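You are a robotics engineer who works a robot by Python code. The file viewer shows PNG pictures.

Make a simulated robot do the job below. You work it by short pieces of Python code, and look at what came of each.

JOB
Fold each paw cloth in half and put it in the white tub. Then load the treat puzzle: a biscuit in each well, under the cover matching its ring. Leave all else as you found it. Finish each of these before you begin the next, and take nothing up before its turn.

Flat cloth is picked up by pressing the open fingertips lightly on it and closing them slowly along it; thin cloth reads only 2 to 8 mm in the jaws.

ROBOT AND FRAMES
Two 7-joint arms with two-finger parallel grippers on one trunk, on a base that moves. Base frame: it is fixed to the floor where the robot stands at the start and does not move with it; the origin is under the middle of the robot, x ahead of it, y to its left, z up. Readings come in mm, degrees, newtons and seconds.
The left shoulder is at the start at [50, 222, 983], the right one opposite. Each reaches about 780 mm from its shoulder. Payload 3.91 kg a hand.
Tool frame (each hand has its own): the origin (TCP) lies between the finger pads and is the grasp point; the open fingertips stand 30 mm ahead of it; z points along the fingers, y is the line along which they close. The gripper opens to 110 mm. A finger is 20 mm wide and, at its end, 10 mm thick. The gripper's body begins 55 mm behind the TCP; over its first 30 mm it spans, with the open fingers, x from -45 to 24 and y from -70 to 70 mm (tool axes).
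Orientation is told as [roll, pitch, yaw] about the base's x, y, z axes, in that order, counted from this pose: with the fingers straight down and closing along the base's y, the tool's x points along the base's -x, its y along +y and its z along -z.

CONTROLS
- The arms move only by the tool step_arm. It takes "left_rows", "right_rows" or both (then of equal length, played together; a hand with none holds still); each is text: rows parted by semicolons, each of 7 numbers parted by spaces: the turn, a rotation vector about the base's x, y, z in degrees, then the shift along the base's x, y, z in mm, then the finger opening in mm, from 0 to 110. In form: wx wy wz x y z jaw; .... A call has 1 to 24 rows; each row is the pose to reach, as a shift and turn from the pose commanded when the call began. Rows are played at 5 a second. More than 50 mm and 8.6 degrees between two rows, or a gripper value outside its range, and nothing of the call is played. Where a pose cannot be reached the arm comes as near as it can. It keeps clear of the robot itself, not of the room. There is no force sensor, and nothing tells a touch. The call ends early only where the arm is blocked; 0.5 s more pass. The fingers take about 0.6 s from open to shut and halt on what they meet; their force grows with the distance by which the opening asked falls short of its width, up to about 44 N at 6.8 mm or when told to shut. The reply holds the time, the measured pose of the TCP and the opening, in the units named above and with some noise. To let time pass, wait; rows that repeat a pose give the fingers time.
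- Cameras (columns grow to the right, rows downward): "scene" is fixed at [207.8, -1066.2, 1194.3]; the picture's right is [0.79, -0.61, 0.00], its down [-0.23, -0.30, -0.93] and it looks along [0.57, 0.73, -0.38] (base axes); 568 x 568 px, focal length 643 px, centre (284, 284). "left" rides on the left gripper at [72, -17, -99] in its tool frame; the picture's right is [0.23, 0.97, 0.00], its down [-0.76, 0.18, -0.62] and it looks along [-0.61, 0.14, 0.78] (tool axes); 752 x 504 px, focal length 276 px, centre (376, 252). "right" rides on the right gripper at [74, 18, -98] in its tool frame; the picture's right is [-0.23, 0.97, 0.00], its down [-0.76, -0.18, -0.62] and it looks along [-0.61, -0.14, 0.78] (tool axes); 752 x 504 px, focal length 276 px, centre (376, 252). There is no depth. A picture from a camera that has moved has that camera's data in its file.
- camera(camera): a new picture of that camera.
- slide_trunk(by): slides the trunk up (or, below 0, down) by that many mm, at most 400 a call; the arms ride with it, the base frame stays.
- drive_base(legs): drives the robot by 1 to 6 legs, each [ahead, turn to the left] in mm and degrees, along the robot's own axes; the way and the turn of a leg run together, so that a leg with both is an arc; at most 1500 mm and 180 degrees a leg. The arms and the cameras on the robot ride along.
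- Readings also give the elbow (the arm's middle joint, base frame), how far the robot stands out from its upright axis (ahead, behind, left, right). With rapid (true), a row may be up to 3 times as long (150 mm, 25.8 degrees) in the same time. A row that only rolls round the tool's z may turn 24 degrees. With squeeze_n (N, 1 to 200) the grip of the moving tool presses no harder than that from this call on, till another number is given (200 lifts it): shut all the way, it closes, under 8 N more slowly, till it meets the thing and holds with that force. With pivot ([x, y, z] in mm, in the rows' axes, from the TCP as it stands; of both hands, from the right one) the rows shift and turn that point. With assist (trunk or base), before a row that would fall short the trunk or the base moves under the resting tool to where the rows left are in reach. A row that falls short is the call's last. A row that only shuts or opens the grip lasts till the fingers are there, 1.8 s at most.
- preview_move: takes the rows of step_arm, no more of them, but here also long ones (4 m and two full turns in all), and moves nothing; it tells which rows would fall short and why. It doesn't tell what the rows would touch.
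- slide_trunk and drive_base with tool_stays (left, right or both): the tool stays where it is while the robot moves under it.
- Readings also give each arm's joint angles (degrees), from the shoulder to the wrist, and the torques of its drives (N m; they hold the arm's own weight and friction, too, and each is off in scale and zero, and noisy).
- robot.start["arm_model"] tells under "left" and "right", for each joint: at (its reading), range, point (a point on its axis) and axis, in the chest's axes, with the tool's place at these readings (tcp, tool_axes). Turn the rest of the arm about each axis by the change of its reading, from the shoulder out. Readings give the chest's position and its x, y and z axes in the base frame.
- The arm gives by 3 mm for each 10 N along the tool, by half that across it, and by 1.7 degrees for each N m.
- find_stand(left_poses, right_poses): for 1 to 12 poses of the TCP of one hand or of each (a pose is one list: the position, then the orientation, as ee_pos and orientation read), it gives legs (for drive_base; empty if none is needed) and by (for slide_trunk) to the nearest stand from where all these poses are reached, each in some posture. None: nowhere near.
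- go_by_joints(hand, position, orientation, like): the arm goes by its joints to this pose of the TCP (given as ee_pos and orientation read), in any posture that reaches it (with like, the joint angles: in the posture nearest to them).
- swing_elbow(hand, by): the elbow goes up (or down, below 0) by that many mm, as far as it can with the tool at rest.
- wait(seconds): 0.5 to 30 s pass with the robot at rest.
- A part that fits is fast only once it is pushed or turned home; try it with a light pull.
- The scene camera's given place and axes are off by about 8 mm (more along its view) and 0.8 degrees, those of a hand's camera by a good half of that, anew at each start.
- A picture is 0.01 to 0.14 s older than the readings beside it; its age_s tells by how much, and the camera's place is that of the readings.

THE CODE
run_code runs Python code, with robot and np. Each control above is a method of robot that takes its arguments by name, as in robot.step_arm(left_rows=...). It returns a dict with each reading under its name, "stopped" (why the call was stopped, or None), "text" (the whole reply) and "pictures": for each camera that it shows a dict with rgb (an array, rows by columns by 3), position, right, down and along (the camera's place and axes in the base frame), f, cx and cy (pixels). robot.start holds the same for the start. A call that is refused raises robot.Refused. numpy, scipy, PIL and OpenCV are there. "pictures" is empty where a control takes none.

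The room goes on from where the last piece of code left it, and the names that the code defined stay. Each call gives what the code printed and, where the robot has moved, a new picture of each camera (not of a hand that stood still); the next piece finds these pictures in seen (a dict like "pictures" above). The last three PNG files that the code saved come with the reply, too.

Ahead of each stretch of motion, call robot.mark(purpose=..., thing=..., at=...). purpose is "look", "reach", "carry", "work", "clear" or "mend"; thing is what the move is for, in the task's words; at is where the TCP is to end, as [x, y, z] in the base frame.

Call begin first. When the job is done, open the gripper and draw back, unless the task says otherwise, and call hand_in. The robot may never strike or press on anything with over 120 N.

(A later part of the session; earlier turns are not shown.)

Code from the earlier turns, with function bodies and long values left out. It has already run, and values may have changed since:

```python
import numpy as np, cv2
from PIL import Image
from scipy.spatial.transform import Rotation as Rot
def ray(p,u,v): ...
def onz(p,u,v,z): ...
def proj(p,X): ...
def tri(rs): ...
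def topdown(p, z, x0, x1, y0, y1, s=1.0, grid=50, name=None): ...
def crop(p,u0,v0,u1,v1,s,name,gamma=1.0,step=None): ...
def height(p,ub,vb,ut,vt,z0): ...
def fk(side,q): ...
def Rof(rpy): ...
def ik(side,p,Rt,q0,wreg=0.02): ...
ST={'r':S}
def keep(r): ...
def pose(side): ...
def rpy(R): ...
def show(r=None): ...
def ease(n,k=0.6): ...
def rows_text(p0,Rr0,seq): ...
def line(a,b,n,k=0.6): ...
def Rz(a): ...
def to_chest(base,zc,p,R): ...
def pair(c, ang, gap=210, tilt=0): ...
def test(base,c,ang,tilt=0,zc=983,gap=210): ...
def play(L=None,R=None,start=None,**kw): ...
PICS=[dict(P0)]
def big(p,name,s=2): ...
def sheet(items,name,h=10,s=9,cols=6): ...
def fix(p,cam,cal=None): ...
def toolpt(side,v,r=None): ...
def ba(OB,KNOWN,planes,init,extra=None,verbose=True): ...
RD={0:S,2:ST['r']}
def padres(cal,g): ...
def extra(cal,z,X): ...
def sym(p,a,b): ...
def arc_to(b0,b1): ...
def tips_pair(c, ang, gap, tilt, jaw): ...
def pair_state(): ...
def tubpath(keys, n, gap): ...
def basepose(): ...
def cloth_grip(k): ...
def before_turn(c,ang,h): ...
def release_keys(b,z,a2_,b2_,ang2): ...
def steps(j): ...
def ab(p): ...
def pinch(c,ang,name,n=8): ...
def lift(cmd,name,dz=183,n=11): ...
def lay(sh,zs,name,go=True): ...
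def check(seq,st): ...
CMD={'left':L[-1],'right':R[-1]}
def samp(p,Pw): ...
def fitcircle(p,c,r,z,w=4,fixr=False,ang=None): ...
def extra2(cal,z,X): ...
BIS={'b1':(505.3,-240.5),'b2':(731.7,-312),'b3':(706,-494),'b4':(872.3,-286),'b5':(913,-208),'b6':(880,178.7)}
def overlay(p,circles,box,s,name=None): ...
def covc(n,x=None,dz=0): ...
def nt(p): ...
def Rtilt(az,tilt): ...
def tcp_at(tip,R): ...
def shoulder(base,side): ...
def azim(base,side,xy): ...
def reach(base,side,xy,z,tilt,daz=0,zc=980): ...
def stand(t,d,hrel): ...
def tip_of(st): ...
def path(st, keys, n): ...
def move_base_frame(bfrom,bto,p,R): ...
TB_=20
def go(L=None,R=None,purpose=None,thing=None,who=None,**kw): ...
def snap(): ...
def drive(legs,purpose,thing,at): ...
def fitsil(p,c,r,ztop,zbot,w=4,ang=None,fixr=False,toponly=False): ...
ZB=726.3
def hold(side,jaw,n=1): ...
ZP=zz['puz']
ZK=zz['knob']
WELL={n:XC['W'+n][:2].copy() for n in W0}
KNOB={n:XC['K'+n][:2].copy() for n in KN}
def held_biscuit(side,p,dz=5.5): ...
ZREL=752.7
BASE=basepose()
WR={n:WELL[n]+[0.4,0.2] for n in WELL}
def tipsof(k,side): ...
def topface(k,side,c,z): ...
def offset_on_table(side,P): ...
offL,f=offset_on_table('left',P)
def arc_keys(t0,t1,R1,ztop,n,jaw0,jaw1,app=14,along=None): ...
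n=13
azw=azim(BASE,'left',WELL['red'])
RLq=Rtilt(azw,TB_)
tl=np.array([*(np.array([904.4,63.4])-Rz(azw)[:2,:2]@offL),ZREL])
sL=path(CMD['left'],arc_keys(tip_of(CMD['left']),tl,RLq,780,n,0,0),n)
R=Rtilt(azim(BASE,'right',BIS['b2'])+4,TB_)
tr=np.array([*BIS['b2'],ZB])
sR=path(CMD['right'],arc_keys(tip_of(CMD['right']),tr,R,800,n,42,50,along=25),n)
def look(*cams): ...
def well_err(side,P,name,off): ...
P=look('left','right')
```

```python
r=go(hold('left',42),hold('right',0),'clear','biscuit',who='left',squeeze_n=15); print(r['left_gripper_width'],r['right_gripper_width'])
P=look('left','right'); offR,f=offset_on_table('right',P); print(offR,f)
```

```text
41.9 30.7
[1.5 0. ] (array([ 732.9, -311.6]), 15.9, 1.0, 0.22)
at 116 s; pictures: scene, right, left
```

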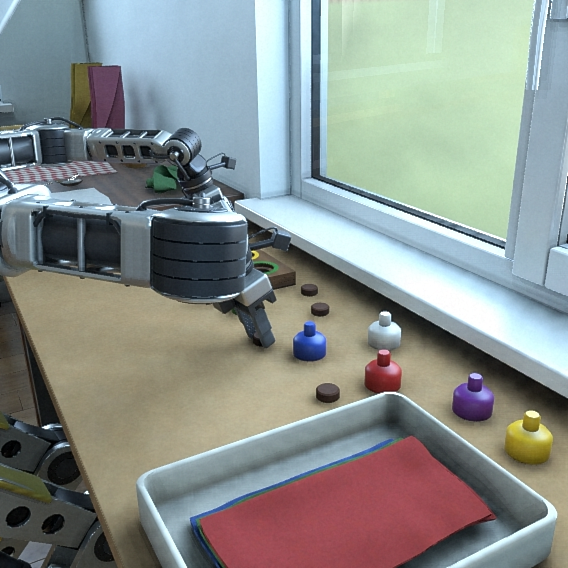

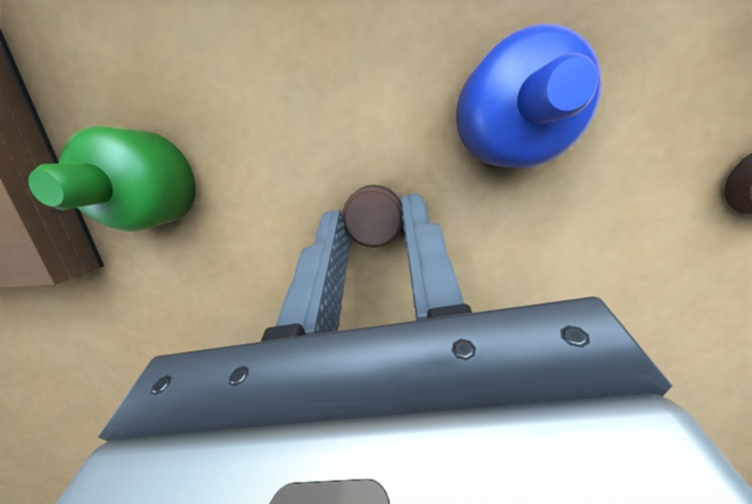

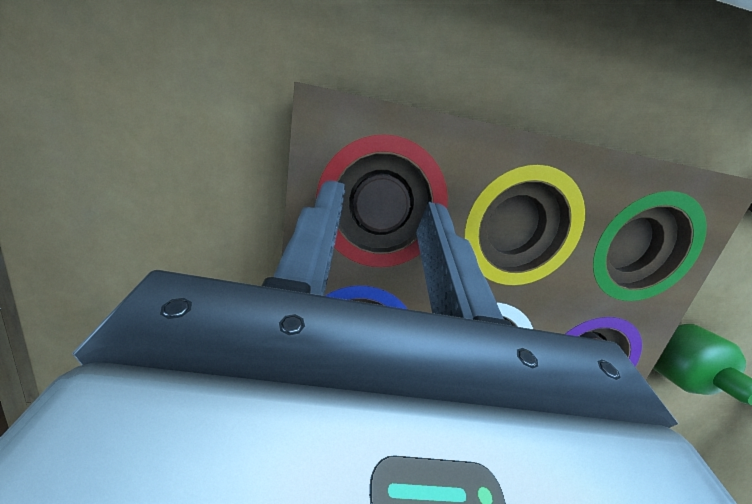

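```python
def carry_biscuit(name,off,n,L=None,daz=0):
    azw=azim(BASE,'right',WELL[name])+daz; R=Rtilt(azw,TB_); t=np.array([*(WR[name]-Rz(azw)[:2,:2]@off),ZREL])
    t0=tip_of(CMD['right']); ks=arc_keys(t0,t,R,800,n,0,0)
    ks[0]=(2,t0+[0,0,28],None,0)
    s=path(CMD['right'],ks,n); clear_check(s,18,6)
    r=go(L,s,'carry','biscuit',who='right')
    P=look('right'); e,f=well_err('right',P,name,off); print(name,'err',e,f,'tips',tip_of(pose('right')),'w',r['right_gripper_width'])
    return e
def clear_check(seq,rad,below,skip=()):
    # the things at the fingertips against the covers that stand about
    pts=[tip_of(CMD['right'])]+[tip_of(s) for s in seq]; worst=1e9
    for a,b in zip(pts[:-1],pts[1:]):
        for u in np.linspace(0,1,5):
            p=a+(b-a)*u
            for n,(xy,ztop) in STAND.items():
                if n in skip: continue
                d=np.linalg.norm(p[:2]-xy)-rad; z=p[2]-below
                gap=min(max(d-9,z-ztop),max(d-25,z-(ztop-20)))
                if gap<worst: worst,who=gap,(n,p)
    print('clearance',round(worst,1),who); assert worst>6
STAND={n:(KNOB[n],ZK) for n in KNOB}
n=17
tpark=np.array([690,290,830.]); t0=tip_of(CMD['left'])
sL=path(CMD['left'],[(2,t0+[-4,2,25],None,42),(7,t0*.45+tpark*.55+[0,0,25],None,None),(13,tpark,Rtilt(5,15),42)],n)
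e=carry_biscuit('blue',offR,n,sL); show()
```

```text
clearance 20.2 ('green', array([ 751.4, -226.8,  795.9]))
blue err [-0.4 -0.3] (array([823.,  77.]), np.float64(35.45946766143069), np.float64(1.0), np.float64(0.09114655707627506)) tips [821.5  75.8 752.9] w 30.7
t 119.3 stopped None base [326.5, -53.0, -1.6] chest [328.7, -51.7, 979.6]
  left [682.7, 289.3, 858.8] [0.0, 14.9, -175.2] w 41.9 q [90.4, 89.1, -76.0, 130.3, -91.6, 90.9, 47.3] elb [416.0, 466.0, 985.0]
  right [813.3, 69.4, 781.1] [0.0, 20.2, -142.1] w 30.7 q [92.0, -3.8, -96.6, 73.2, -99.2, 68.3, 40.6] elb [669.0, -243.0, 988.0]
at 119 s; pictures: scene, right, left
```

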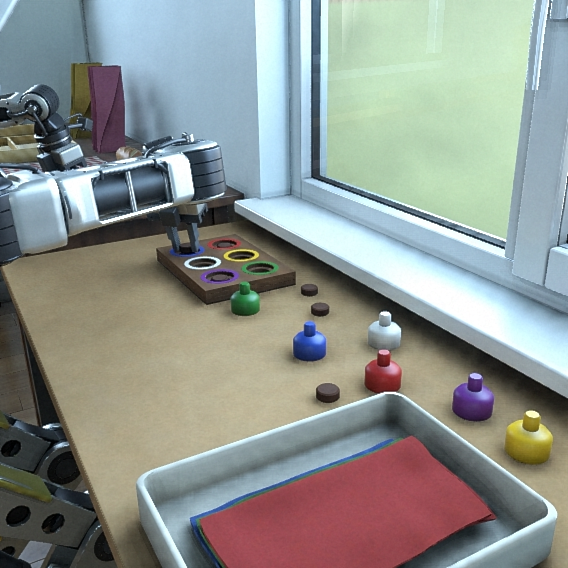

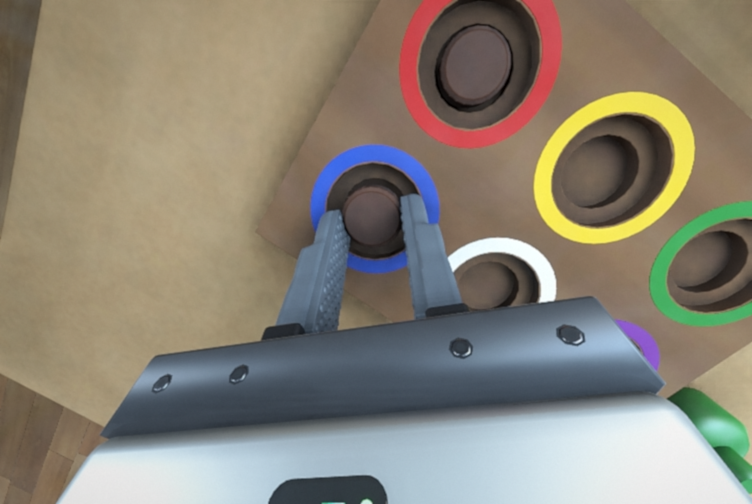

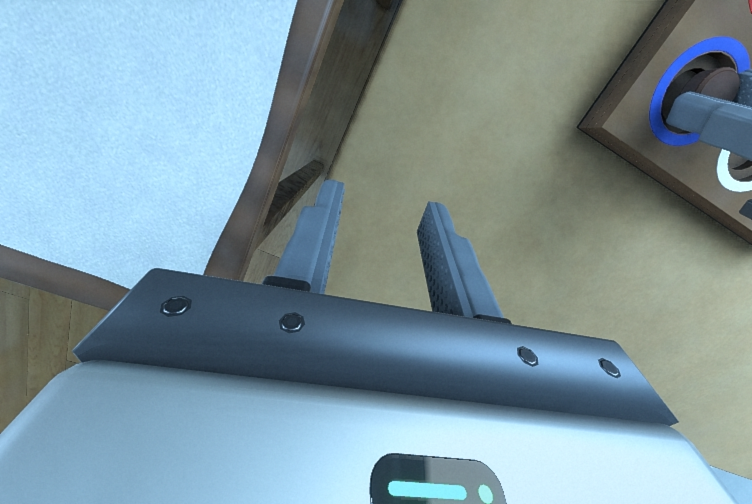

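```python
def release(name,jaw=42,thing='biscuit'):
    r=go(None,hold('right',jaw),'clear',thing,squeeze_n=15)
    P=look('right'); return crop(P['right'],296,130,456,300,3,None)
def fetch_biscuit(b,n,daz=0):
    R=Rtilt(azim(BASE,'right',BIS[b])+daz,TB_); t=np.array([*BIS[b],ZB]); t0=tip_of(CMD['right'])
    s=path(CMD['right'],arc_keys(t0,t,R,802,n,42,50,along=28),n); clear_check(s,36,4)
    r=go(None,s,'reach','biscuit')
    P=look('right'); off,f=offset_on_table('right',P); print(b,'offset',off,f,'tips',tip_of(pose('right')))
    return off
def grip_biscuit():
    r=go(None,hold('right',0),'reach','biscuit',squeeze_n=15); print('width',r['right_gripper_width']); assert 29<r['right_gripper_width']<33
    P=look('right'); off,f=offset_on_table('right',P); print('held',off,f); return off
Image.fromarray(release('blue')).save('c1.png')
off=fetch_biscuit('b3',22,daz=5)
```

```text
clearance 18.3 ('blue', array([ 709.1, -414.2,  790.7]))
Traceback (most recent call last):
  File "code55", line 15, in <module>
    off=fetch_biscuit('b3',22,daz=5)
  File "code55", line 8, in fetch_biscuit
    r=go(None,s,'reach','biscuit')
  File "code41", line 11, in go
    md,mr=check(q,CMD[s]); assert md<49.5 and mr<8.55,(s,md,mr)
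                                  ^^^^^^^^^^^^^^^^^^^
AssertionError: ('right', np.float64(50.8), np.float64(5.2))
at 120 s; pictures: scene, right, c1.png
```

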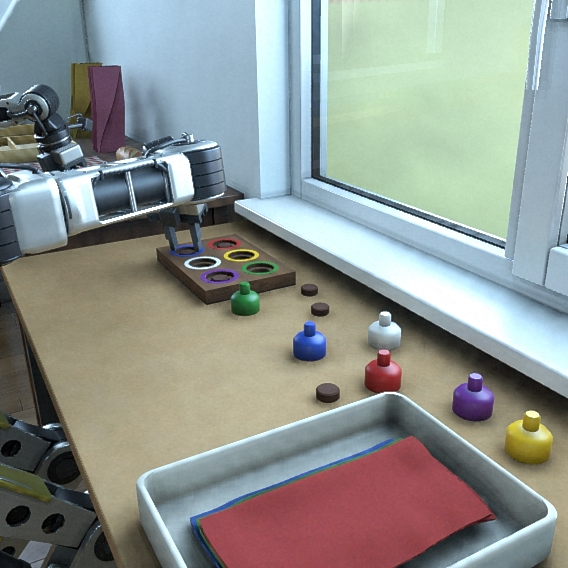

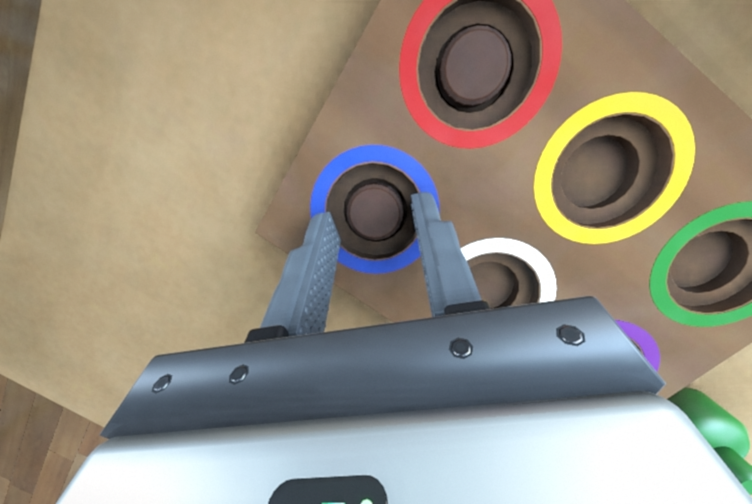

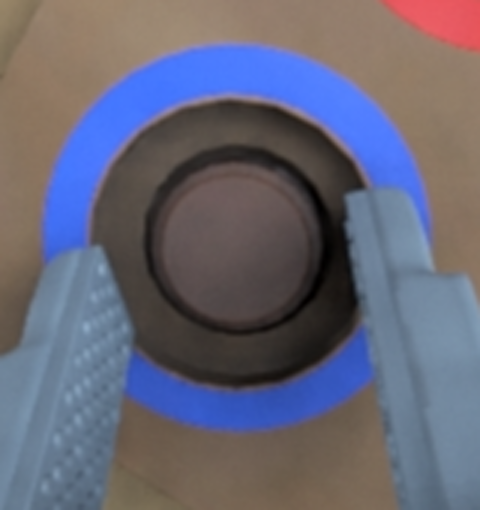

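```python
def arc(st,t1,R1,ztop,up0,down1,jaw0,jaw1,back=0,vmax=45,a0=13,a1=7,h=110):
    # rise up0 straight, round over at ztop, and come down the last down1 straight (leaning back by `back` per mm of height)
    t0=tip_of(st); t1=np.asarray(t1,float); lean=np.r_[-R1[:2,2]/np.linalg.norm(R1[:2,2])*back,1.]
    A=t0+[0,0,up0]; B=np.r_[t0[:2],ztop]; E=t1+lean*(ztop-t1[2]); F=t1+lean*down1
    D=np.linalg.norm(E-B); u=(E-B)/D; hh=min(h,D/2); C=B+u*hh; Dp=E-u*hh
    s=np.linspace(0,1,60)[:,None]; bez=lambda a,b,c:(1-s)**2*a+2*s*(1-s)*b+s**2*c
    pts=np.vstack([t0,bez(A,B,C),bez(Dp,E,F),t1]); Ls=np.r_[0,np.cumsum(np.linalg.norm(np.diff(pts,axis=0),axis=1)+1e-9)]; T=Ls[-1]
    g=np.linspace(0,T,3000); gm=(g[1:]+g[:-1])/2
    v=np.minimum(vmax,np.minimum(np.sqrt(2*a0*gm+9),np.sqrt(2*a1*(T-gm)+1)))
    tt=np.r_[0,np.cumsum(np.diff(g)/v)]; n=int(np.ceil(tt[-1]))
    w=Rot.from_matrix(R1@st[1].T).as_rotvec(); out=[]
    for i in range(1,n+1):
        l=np.interp(tt[-1]*i/n,tt,g); p=np.array([np.interp(l,Ls,pts[:,j]) for j in range(3)])
        f=np.clip((l-up0)/(T-up0-down1),0,1); R=Rot.from_rotvec(w*f).as_matrix()@st[1]
        out.append((tcp_at(p,R),R,jaw0 if i<3 else jaw1))
    return out
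def fetch_biscuit(b,daz=0,ztop=802,h=110):
    R=Rtilt(azim(BASE,'right',BIS[b])+daz,TB_); t=np.array([*BIS[b],ZB])
    s=arc(CMD['right'],t,R,ztop,8,20,42,50,back=0.3,h=h); print(len(s),'rows'); clear_check(s,36,4)
    r=go(None,s,'reach','biscuit')
    P=look('right'); off,f=offset_on_table('right',P); print(b,'offset',off,f,'tips',tip_of(pose('right')))
    return off
def carry_biscuit(name,off,daz=0,ztop=802,h=110):
    azw=azim(BASE,'right',WELL[name])+daz; R=Rtilt(azw,TB_); t=np.array([*(WR[name]-Rz(azw)[:2,:2]@off),ZREL])
    s=arc(CMD['right'],t,R,ztop,20,8,0,0,h=h); print(len(s),'rows'); clear_check(s,26,6)
    r=go(None,s,'carry','biscuit')
    P=look('right'); e,f=well_err('right',P,name,off); print(name,'err',e,f,'tips',tip_of(pose('right')),'w',r['right_gripper_width'])
    return e
off=fetch_biscuit('b3',daz=5)
```

```text
20 rows
clearance 23.2 ('red', array([ 706. , -494. ,  726.3]))
b3 offset [ 1.4 -0.4] (array([ 707.1, -494.6]), 15.9, 1.0, 0.04) tips [ 706.1 -493.6  725.8]
at 124 s; pictures: scene, right
```

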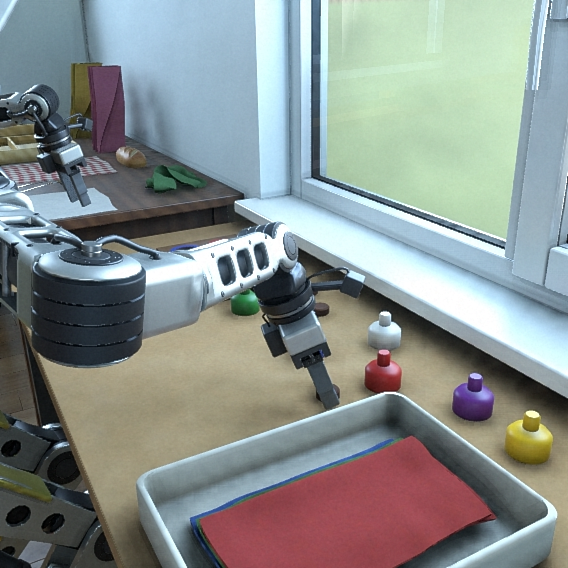

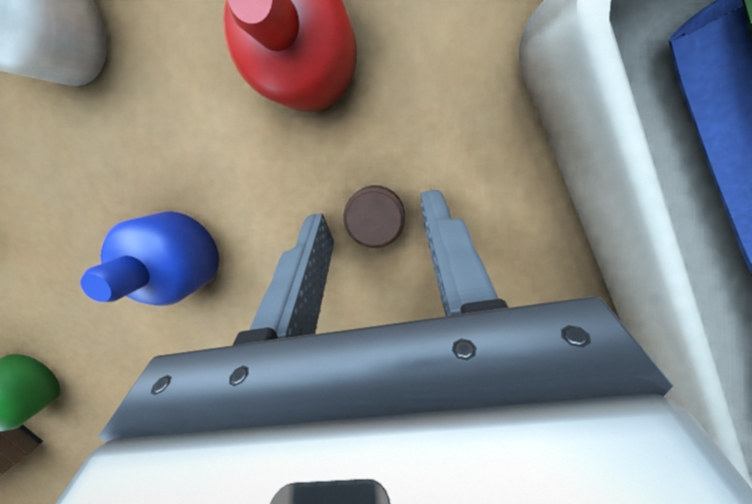

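```python
off=grip_biscuit(); assert np.abs(off).max()<3
e=carry_biscuit('white',off)
```

```text
width 31.0
held [ 1.2 -0.2] (array([ 706.7, -494.9]), 15.9, 1.0, 0.55)
18 rows
clearance 24.1 ('blue', array([ 722.3, -416.5,  799.8]))
white err [-0.2 -0.4] (array([809.9,  -6. ]), np.float64(35.58315407799694), np.float64(0.9861111111111112), np.float64(0.1131485824031131)) tips [808.6  -6.9 752.4] w 31.0
at 130 s; pictures: scene, right
```

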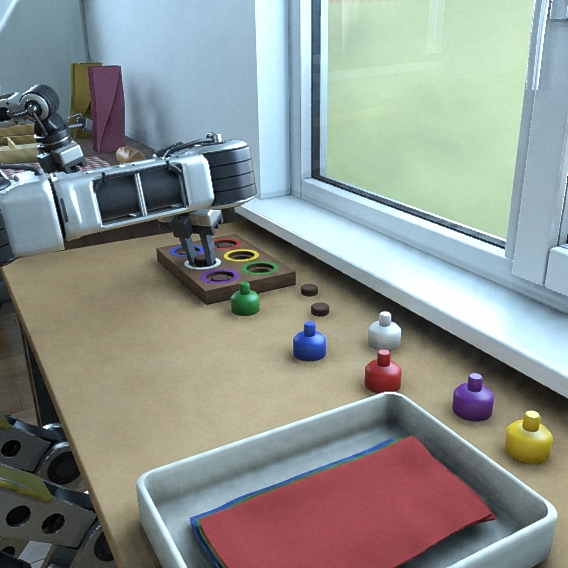

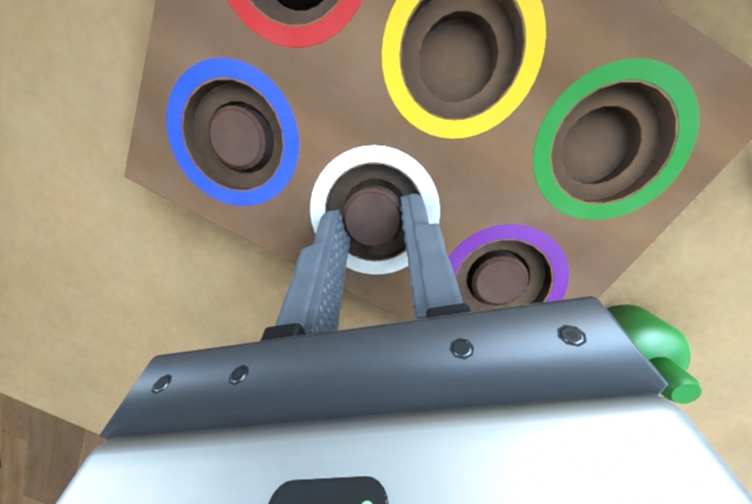

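```python
Image.fromarray(release('white')).save('c1.png')
off=fetch_biscuit('b4',daz=3,ztop=795)
```

```text
13 rows
clearance 19.7 ('green', array([ 841.4, -213.2,  793.4]))
b4 offset [ 0.7 -0.5] (array([ 873.5, -286. ]), 15.9, 1.0, 0.01) tips [ 872.8 -285.5  726. ]
at 134 s; pictures: scene, right, c1.png
```

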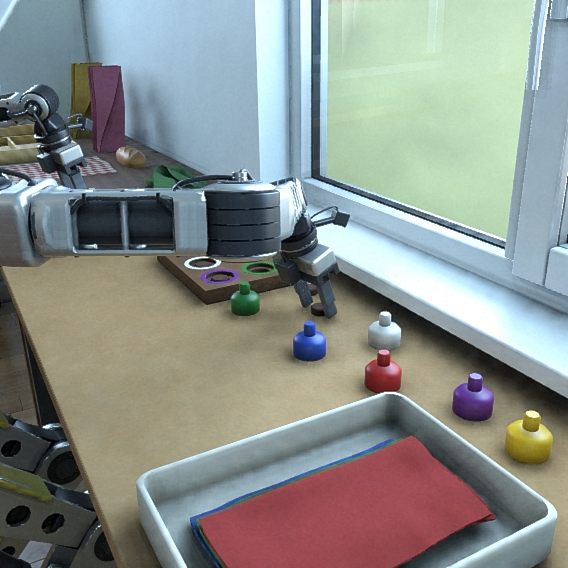

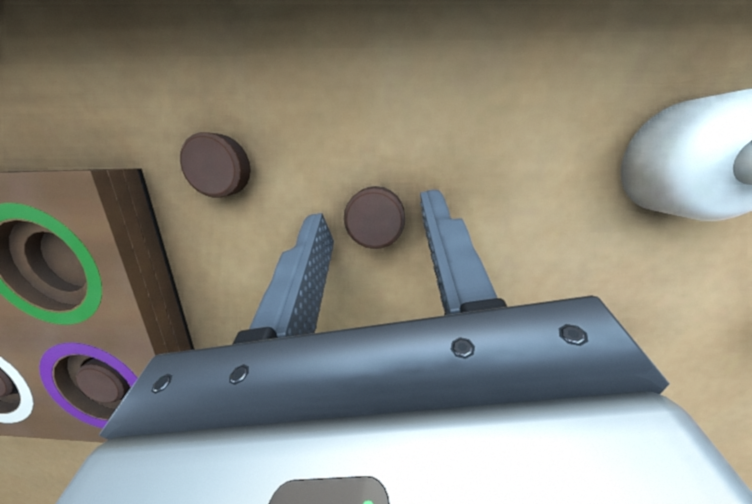

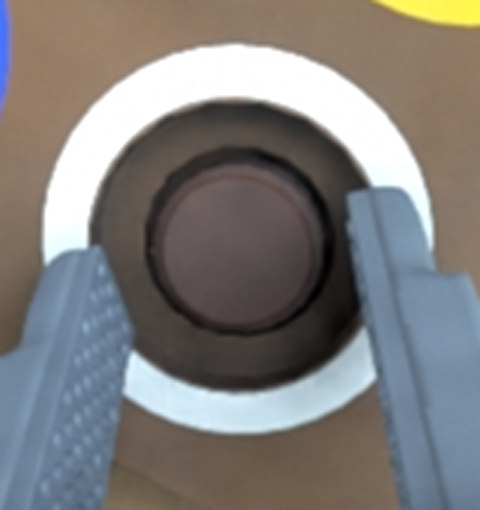

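```python
f=fitsil(fix(PICS[-1]['right'],'right'),BIS['b5'],15.9,731.3,721.5,w=3); print('b5',f); BIS['b5']=tuple(f[0])
off=grip_biscuit(); assert np.abs(off).max()<3
e=carry_biscuit('yellow',off,ztop=785,h=90)
```

```text
b5 (array([ 914. , -208.7]), 15.86, 1.0, 0.01)
width 30.7
held [0.5 0.3] (array([ 873.4, -285.1]), 15.9, 1.0, 0.1)
12 rows
clearance 47.4 ('green', array([ 878.9, -204.6,  784.6]))
yellow err [-0.9  0.4] (array([892.9, -19.1]), np.float64(35.46712679824634), np.float64(0.9722222222222222), np.float64(0.09105849896433327)) tips [891.6 -19.2 752.6] w 30.7
at 138 s; pictures: scene, right
```

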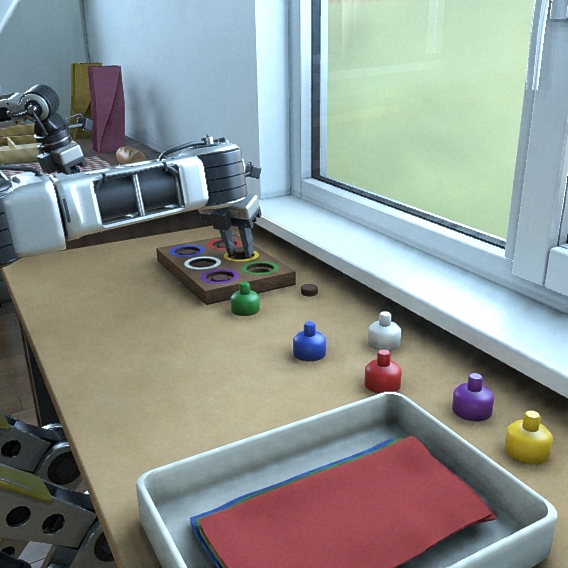

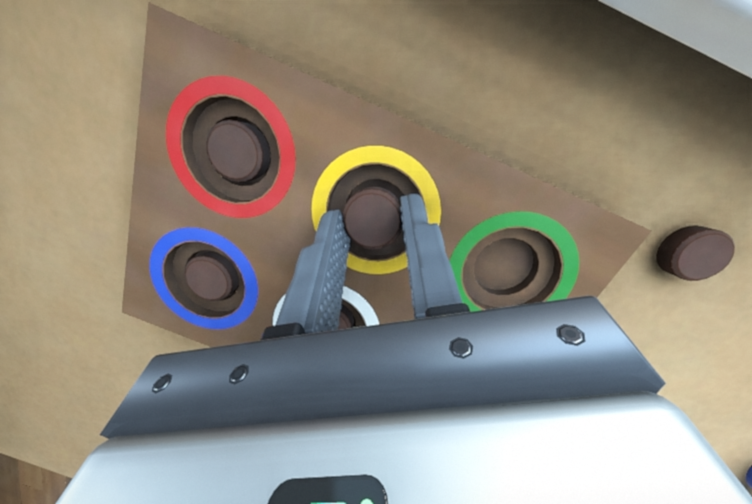

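```python
Image.fromarray(release('yellow')).save('c1.png')
R=Rtilt(2,TB_); t=np.array([*BIS['b5'],ZB])
s=arc(CMD['right'],t,R,783,8,24,42,46,back=0.2,h=80); print(len(s)); clear_check(s,36,4)
r=go(None,s,'reach','biscuit')
P=look('right'); off,f=offset_on_table('right',P); print(off,f,tip_of(pose('right')))
```

```text
11
clearance 61.2 ('green', array([ 902. , -177.4,  777.7]))
[ 0.2 -0. ] (array([ 914.1, -208.6]), 15.9, 1.0, 0.01) [ 913.9 -208.5  726.2]
at 141 s; pictures: scene, right, c1.png
```

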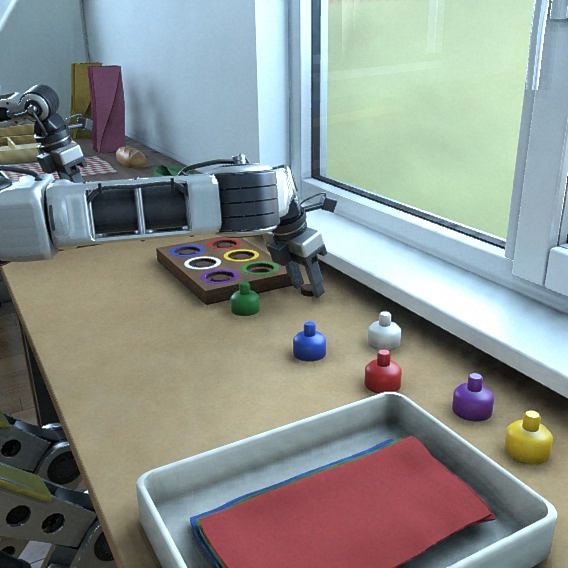

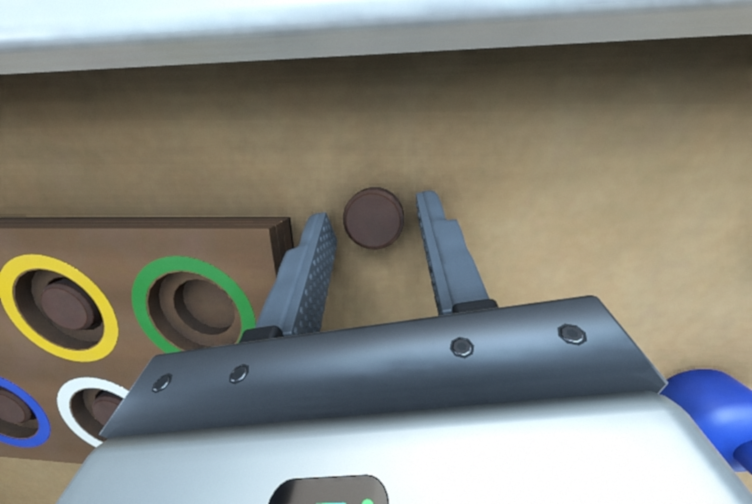

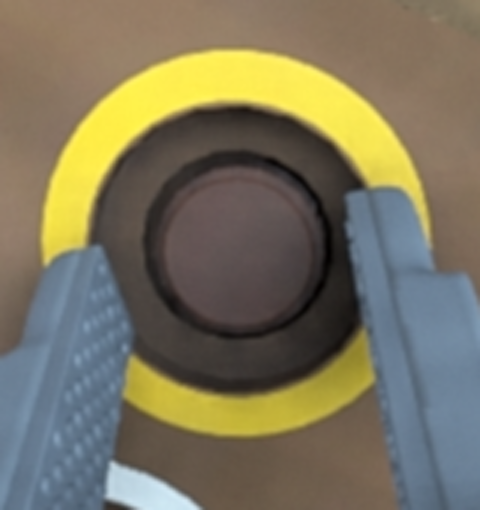

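```python
off=grip_biscuit(); assert np.abs(off).max()<3
name='green'; azw=azim(BASE,'right',WELL[name])-5; R=Rtilt(azw,TB_); t=np.array([*(WR[name]+[.5,0]-Rz(azw)[:2,:2]@off),ZREL])
s=arc(CMD['right'],t,R,778,28,8,0,0,a0=9); print([tip_of(x) for x in s])
r=go(None,s,'carry','biscuit')
P=look('right'); e,f=well_err('right',P,name,off); print(name,'err',e,f,'tips',tip_of(pose('right')),'w',r['right_gripper_width'])
```

```text
width 31.0
held [ 0.  -0.1] (array([ 914. , -208.5]), 15.9, 1.0, 0.2)
[array([ 914. , -208.7,  733.4]), array([ 914. , -208.7,  749. ]), array([ 911.3, -200. ,  769.6]), array([ 901.9, -170.5,  777.4]), array([ 892.7, -141.5,  777.7]), array([ 885.5, -118.9,  774.7]), array([ 880.9, -104.3,  767.2]), array([ 880.1, -101.9,  757. ]), array([ 880.1, -101.9,  752.7])]
green err [0.  0.5] (array([ 880. , -102.2]), np.float64(35.35068492178073), np.float64(1.0), np.float64(0.1058378129439177)) tips [ 880.  -101.6  753.2] w 31.0
at 145 s; pictures: scene, right
```

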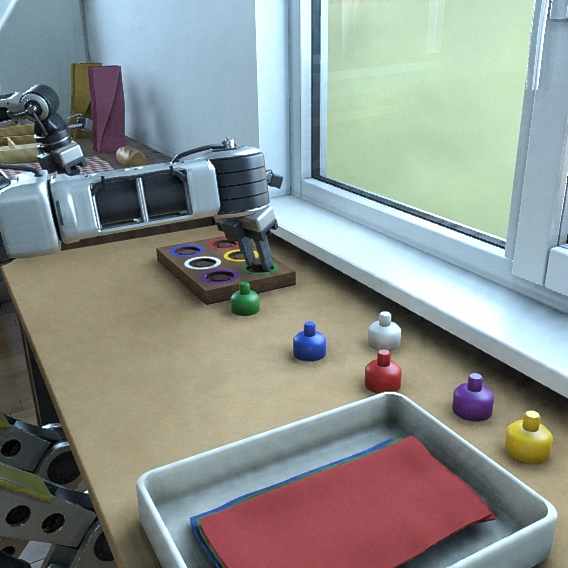

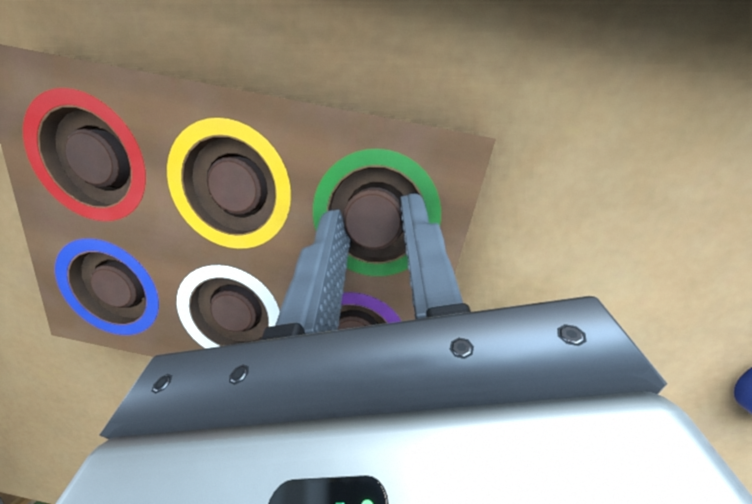

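```python
Image.fromarray(release('green')).save('c1.png')
ZG=756.0; TILT={'green':20,'blue':22,'white':20,'purple':23,'red':27,'yellow':27}
def cover_offset(P,dz=0,side='right'):
    st=pose(side); t=tip_of(st); d=st[1][:2,0]; az=np.degrees(np.arctan2(d[1],d[0])); p=fix(P[side],side)
    fk_=fitcircle(p,t[:2],8.2,ZK+dz,3.0)
    fb=fitsil(p,t[:2],25,743+dz,721.3+dz,w=3.5,ang=np.r_[np.arange(-50,51,3),np.arange(140,221,3)]+az,fixr=True)
    M=Rz(-az)[:2,:2]
    return M@(fb[0]-t[:2]),M@(fk_[0]-t[:2]),fb,fk_
def fetch_cover(name,ztop,daz=0,jaw0=42,up0=10,h=110):
    az=azim(BASE,'right',KNOB[name])+daz; R=Rtilt(az,TILT[name]); t=np.array([*(KNOB[name]+[.8,0]+Rz(az)[:2,:2]@[1.5,0]),ZG])
    s=arc(CMD['right'],t,R,ztop,up0,18,jaw0,38,back=0.15,h=h); print(len(s),'rows'); clear_check(s,30,5,skip=(name,LAST))
    r=go(None,s,'reach',name+' cover')
    P=look('right'); print(name,cover_offset(P),tip_of(pose('right')))
LAST=None
fetch_cover('green',795,jaw0=42)
```

```text
9 rows
clearance 138.1 ('blue', array([ 781. , -194.4,  771. ]))
green (array([-2.2,  0.2]), array([-0.3, -1.2]), (array([ 781.2, -194.1]), 25.0, 1.0, 0.18), (array([ 783.3, -195.1]), np.float64(9.626781629127503), np.float64(1.0), np.float64(0.7411084829457577))) [ 783.4 -193.9  755.8]
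at 148 s; pictures: scene, right, c1.png
```

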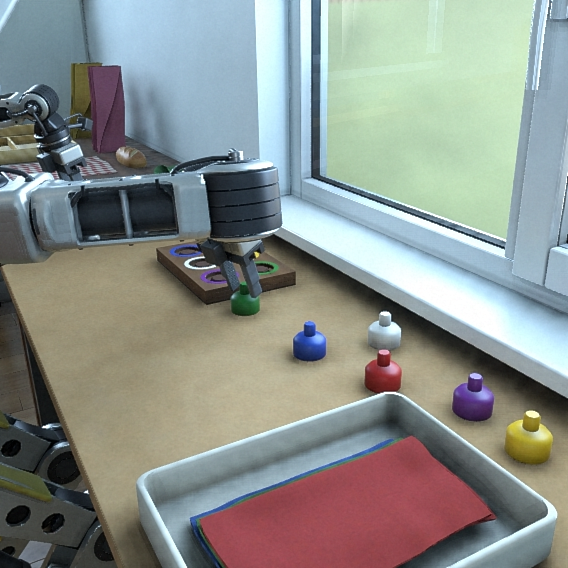

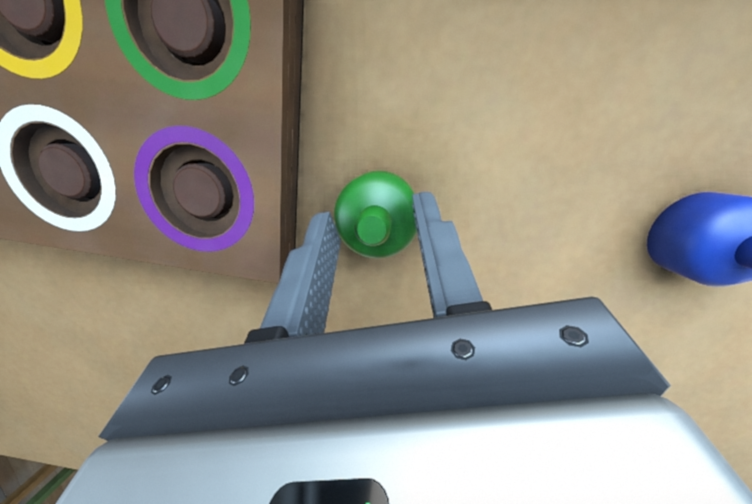

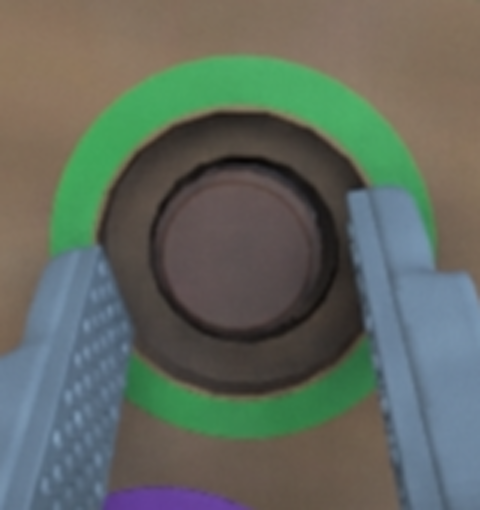

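```python
WR.update({'green':np.array([880.,-102.2]),'yellow':np.array([892.9,-19.1]),'white':np.array([809.9,-6.0]),'blue':np.array([823.,77.]),'purple':np.array([796.8,-89.1]),'red':np.array([906.,64.0])})
def grip_cover(name):
    r=go(None,hold('right',0),'reach',name+' cover',squeeze_n=25); print('width',r['right_gripper_width']); assert 14<r['right_gripper_width']<20
    P=look('right'); o=cover_offset(P); print('held',o); del STAND[name]
    return o[0],tip_of(pose('right'))[2]
def carry_cover(name,off,zg,ztop,daz=0,up0=20,h=110,hover=3.0):
    azw=azim(BASE,'right',WELL[name])+daz; R=Rtilt(azw,TILT[name]); t=np.array([*(WR[name]-Rz(azw)[:2,:2]@off),zg+27.3+hover])
    s=arc(CMD['right'],t,R,ztop,up0,8,0,0,h=h); print(len(s),'rows'); clear_check(s,28,36)
    r=go(None,s,'carry',name+' cover')
    P=look('right'); e,f=well_err('right',P,name,off); t=tip_of(pose('right')); print(name,'err',e,f,'tips',t,'w',r['right_gripper_width'])
    print('in hand now',cover_offset(P,t[2]-zg))
    return e
off,zg=grip_cover('green')
e=carry_cover('green',off,zg,808,up0=32)
```

```text
width 16.3
held (array([-2.2,  0. ]), array([-0.7, -1.4]), (array([ 781.2, -194.2]), 25.0, 1.0, 0.22), (array([ 783. , -195.3]), np.float64(10.13232349331532), np.float64(0.9722222222222222), np.float64(0.3547807411354391)))
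9 rows
clearance 140.7 ('blue', array([ 783.2, -194. ,  756. ]))
green err [0.  0.7] (array([ 880.1, -102.2]), np.float64(35.26835810967237), np.float64(1.0), np.float64(0.10999318987158091)) tips [ 882.2 -100.8  786.3] w 16.3
in hand now (array([-0.9, -1.3]), array([-1. , -1.4]), (array([ 881.7, -102.3]), 25.0, 0.98, 1.04), (array([ 881.7, -102.4]), np.float64(10.048456690805988), np.float64(1.0), np.float64(0.3086235438295377)))
at 152 s; pictures: scene, right
```

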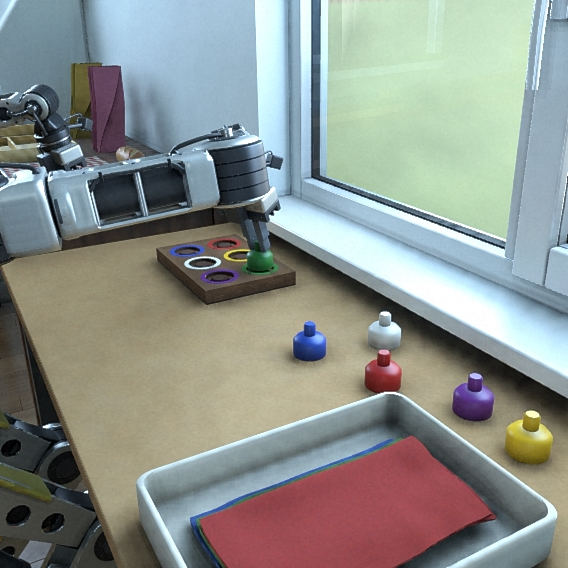

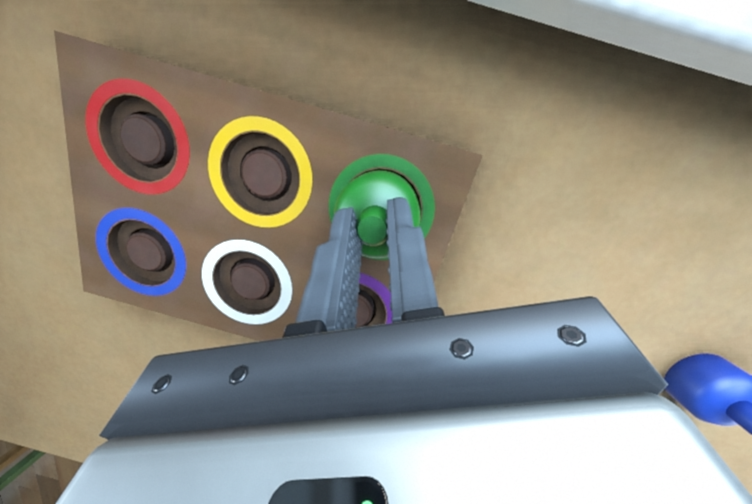

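```python
def cmp_held(Pa,Pb,name,zg):
    t=tip_of(pose('right')); dz=t[2]-zg; x,y=WR[name]
    a=crop(Pa['right'],320,145,445,275,6,None)
    b=overlay(fix(Pb['right'],'right'),[((x,y,721.3+dz,25),(255,0,255)),((x,y,743+dz,25),(0,255,255)),((x,y,ZP,26.5),(255,255,0)),((x,y,ZK+dz,8),(255,0,0))],(320,145,445,275),6)
    Image.fromarray(np.hstack([a,b])).save('c1.png')
cmp_held(PICS[-2],PICS[-1],'green',zg)
```

```text
at 152 s; pictures: c1.png
```

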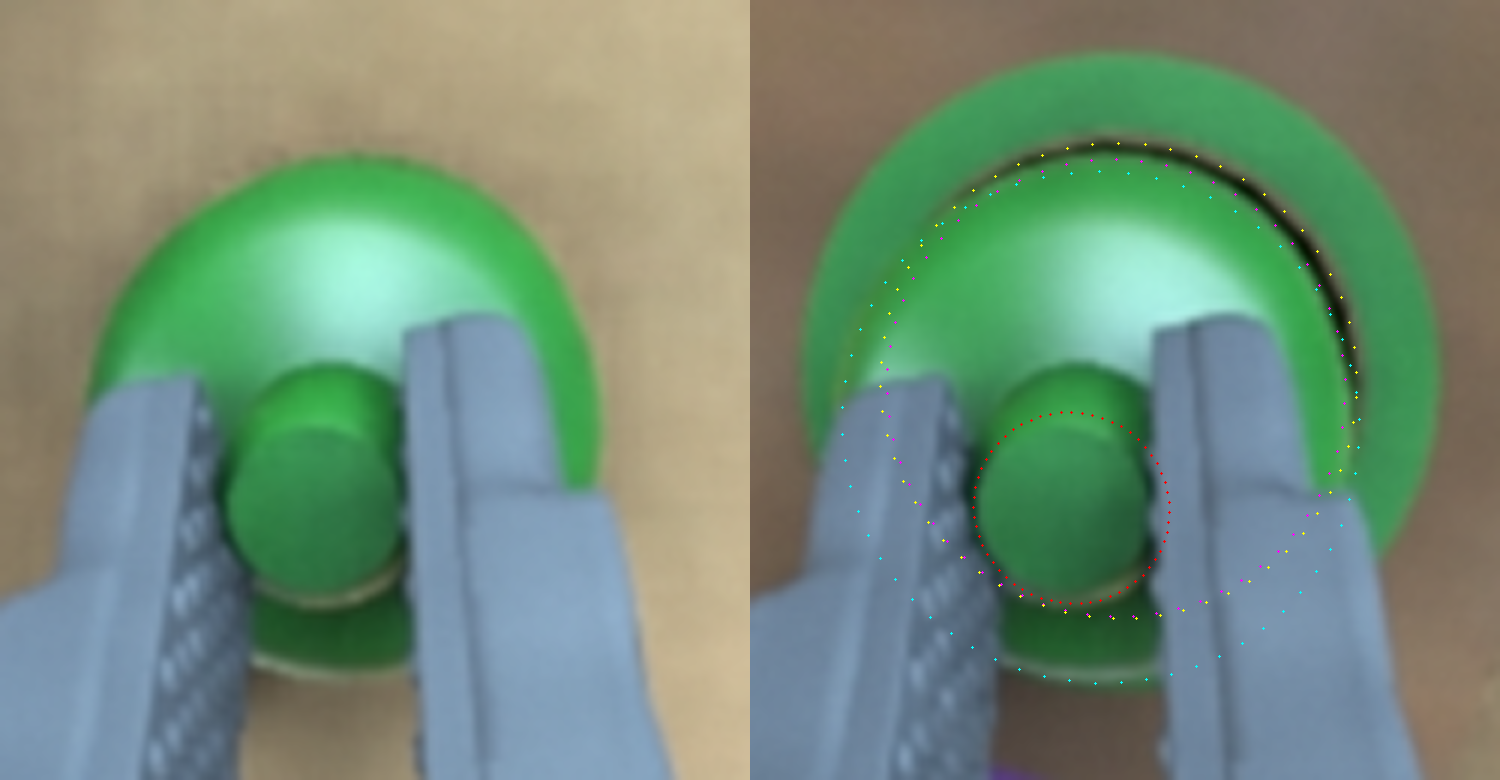

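```python
def seat(name,e,zg,depth=8,press=1.5):
    t=tip_of(CMD['right']); t1=np.r_[t[:2]-e*0.85,zg+27.3-depth-press]
    s=path(CMD['right'],[(1,np.r_[t1[:2],t[2]-2],None,0),(4,t1,None,0)],4)
    r=go(None,s,'carry',name+' cover'); m=tip_of(pose('right')); print('aim',t1,'got',m,'sunk',round(zg+27.3-m[2],1),r['right_orientation'],r['right_joint torques'])
    return zg+27.3-m[2]
print(ST['r']['right_joint torques'],ST['r']['right_orientation'])
d=seat('green',e,zg)
```

```text
[11.01, 0.29, 7.35, -0.22, -0.45, -0.22, 0.03] [0.1, 20.3, -161.3]
aim [ 882.  -102.1  773.6] got [ 882.1 -102.1  776. ] sunk 7.1 [0.1, 20.3, -161.3] [9.36, -0.62, 6.03, -0.28, -0.32, -0.14, 0.03]
at 153 s; pictures: scene, right
```

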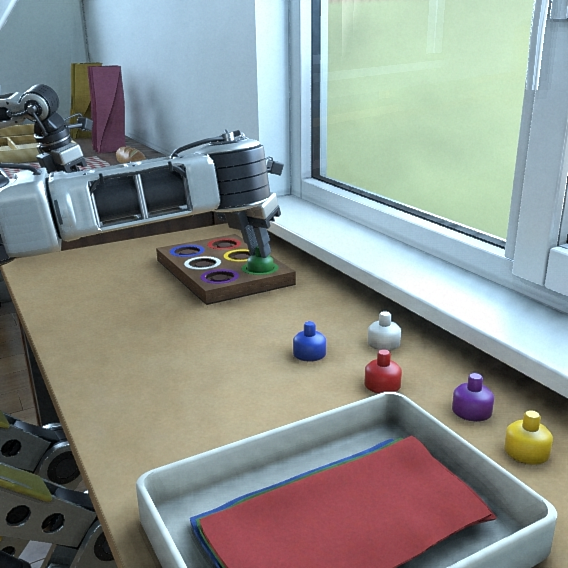

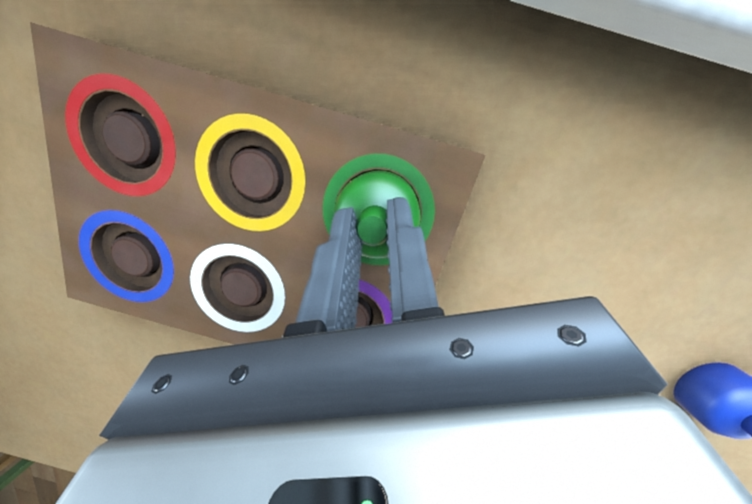

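```python
def let_go(name):
    global LAST
    r=go(None,hold('right',36),'clear',name+' cover',squeeze_n=25)
    STAND[name]=(WELL[name],ZK+20.2); LAST=name
    P=look('right'); return P
P=let_go('green'); crop(P['right'],300,140,460,290,4,'c1.png')
fetch_cover('red',812,jaw0=36,up0=18,daz=3)
```

```text
16 rows
clearance 35.1 ('blue', array([ 797.9, -448.5,  809.8]))
red (array([-2.7, -0.7]), array([-1.4, -0.8]), (array([ 786.3, -518.1]), 25.0, 1.0, 0.13), (array([ 787.4, -518.8]), np.float64(7.828764917907523), np.float64(1.0), np.float64(0.32426822847999404))) [ 789.  -518.7  755.5]
at 157 s; pictures: scene, right, c1.png
```

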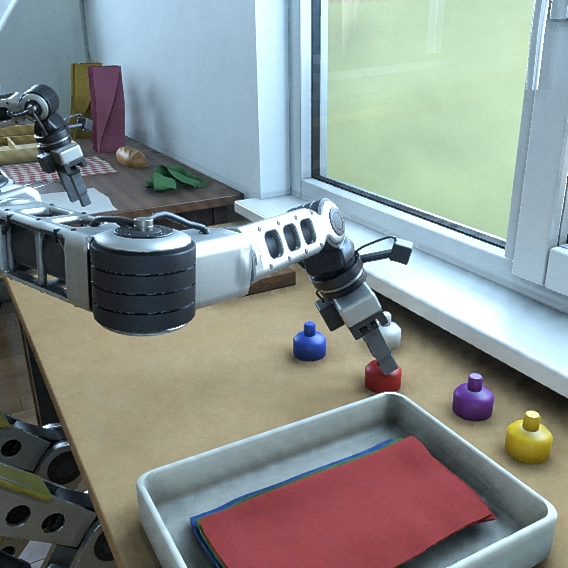

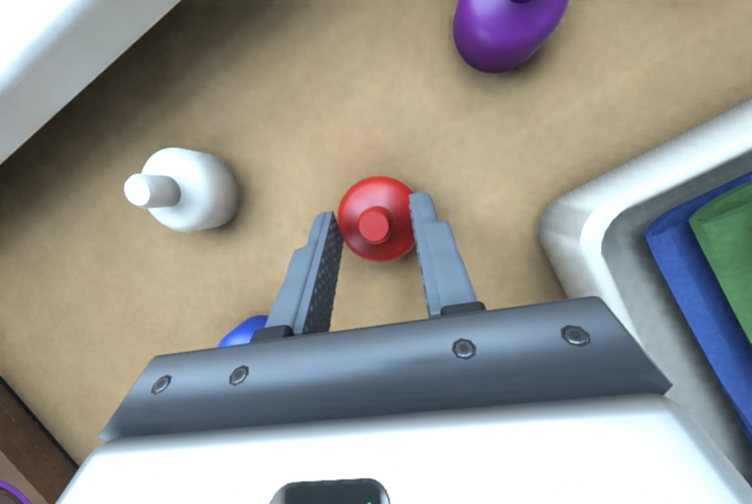

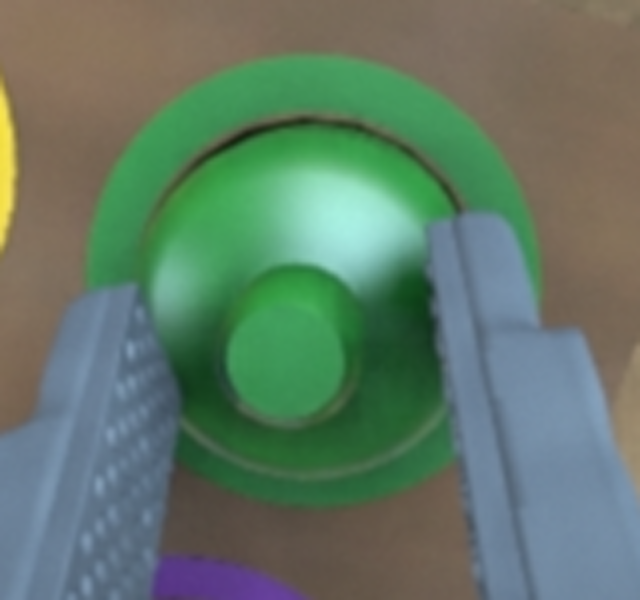

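```python
off,zg=grip_cover('red')
e=carry_cover('red',off,zg,842,up0=20,daz=3)
cmp_held(PICS[-2],PICS[-1],'red',zg); show()
```

```text
width 16.3
held (array([-2.2, -0.1]), array([-0.9, -0.7]), (array([ 787.1, -517.7]), 25.0, 0.98, 0.17), (array([ 788. , -518.9]), np.float64(8.076167827349149), np.float64(1.0), np.float64(0.32527943242098223)))
20 rows
clearance 16.0 ('green', array([883.6, -53.2, 841.9]))
red err [-0.2 -0. ] (array([906.4,  63.7]), np.float64(35.46207704418488), np.float64(1.0), np.float64(0.08665185745433135)) tips [908.  65. 787.] w 16.6
in hand now (array([-1. ,  6.1]), array([-1.9, -0.7]), (array([903.6,  69.3]), 25.0, 1.0, 0.82), (array([906.8,  63.3]), np.float64(9.048679407286453), np.float64(1.0), np.float64(0.2589472991079784)))
t 163.0 stopped None base [326.5, -53.0, -1.6] chest [328.6, -51.7, 978.8]
  left [682.5, 289.2, 859.0] [0.0, 14.9, -175.2] w 41.9 q [89.6, 89.0, -75.0, 130.3, -91.5, 91.1, 47.3] elb [416.0, 466.0, 984.0]
  right [896.8, 57.0, 813.7] [-0.2, 27.2, -144.9] w 16.6 q [93.1, -5.4, -94.5, 57.0, -97.3, 63.3, 28.8] elb [668.0, -235.0, 993.0]
at 163 s; pictures: scene, right, c1.png
```

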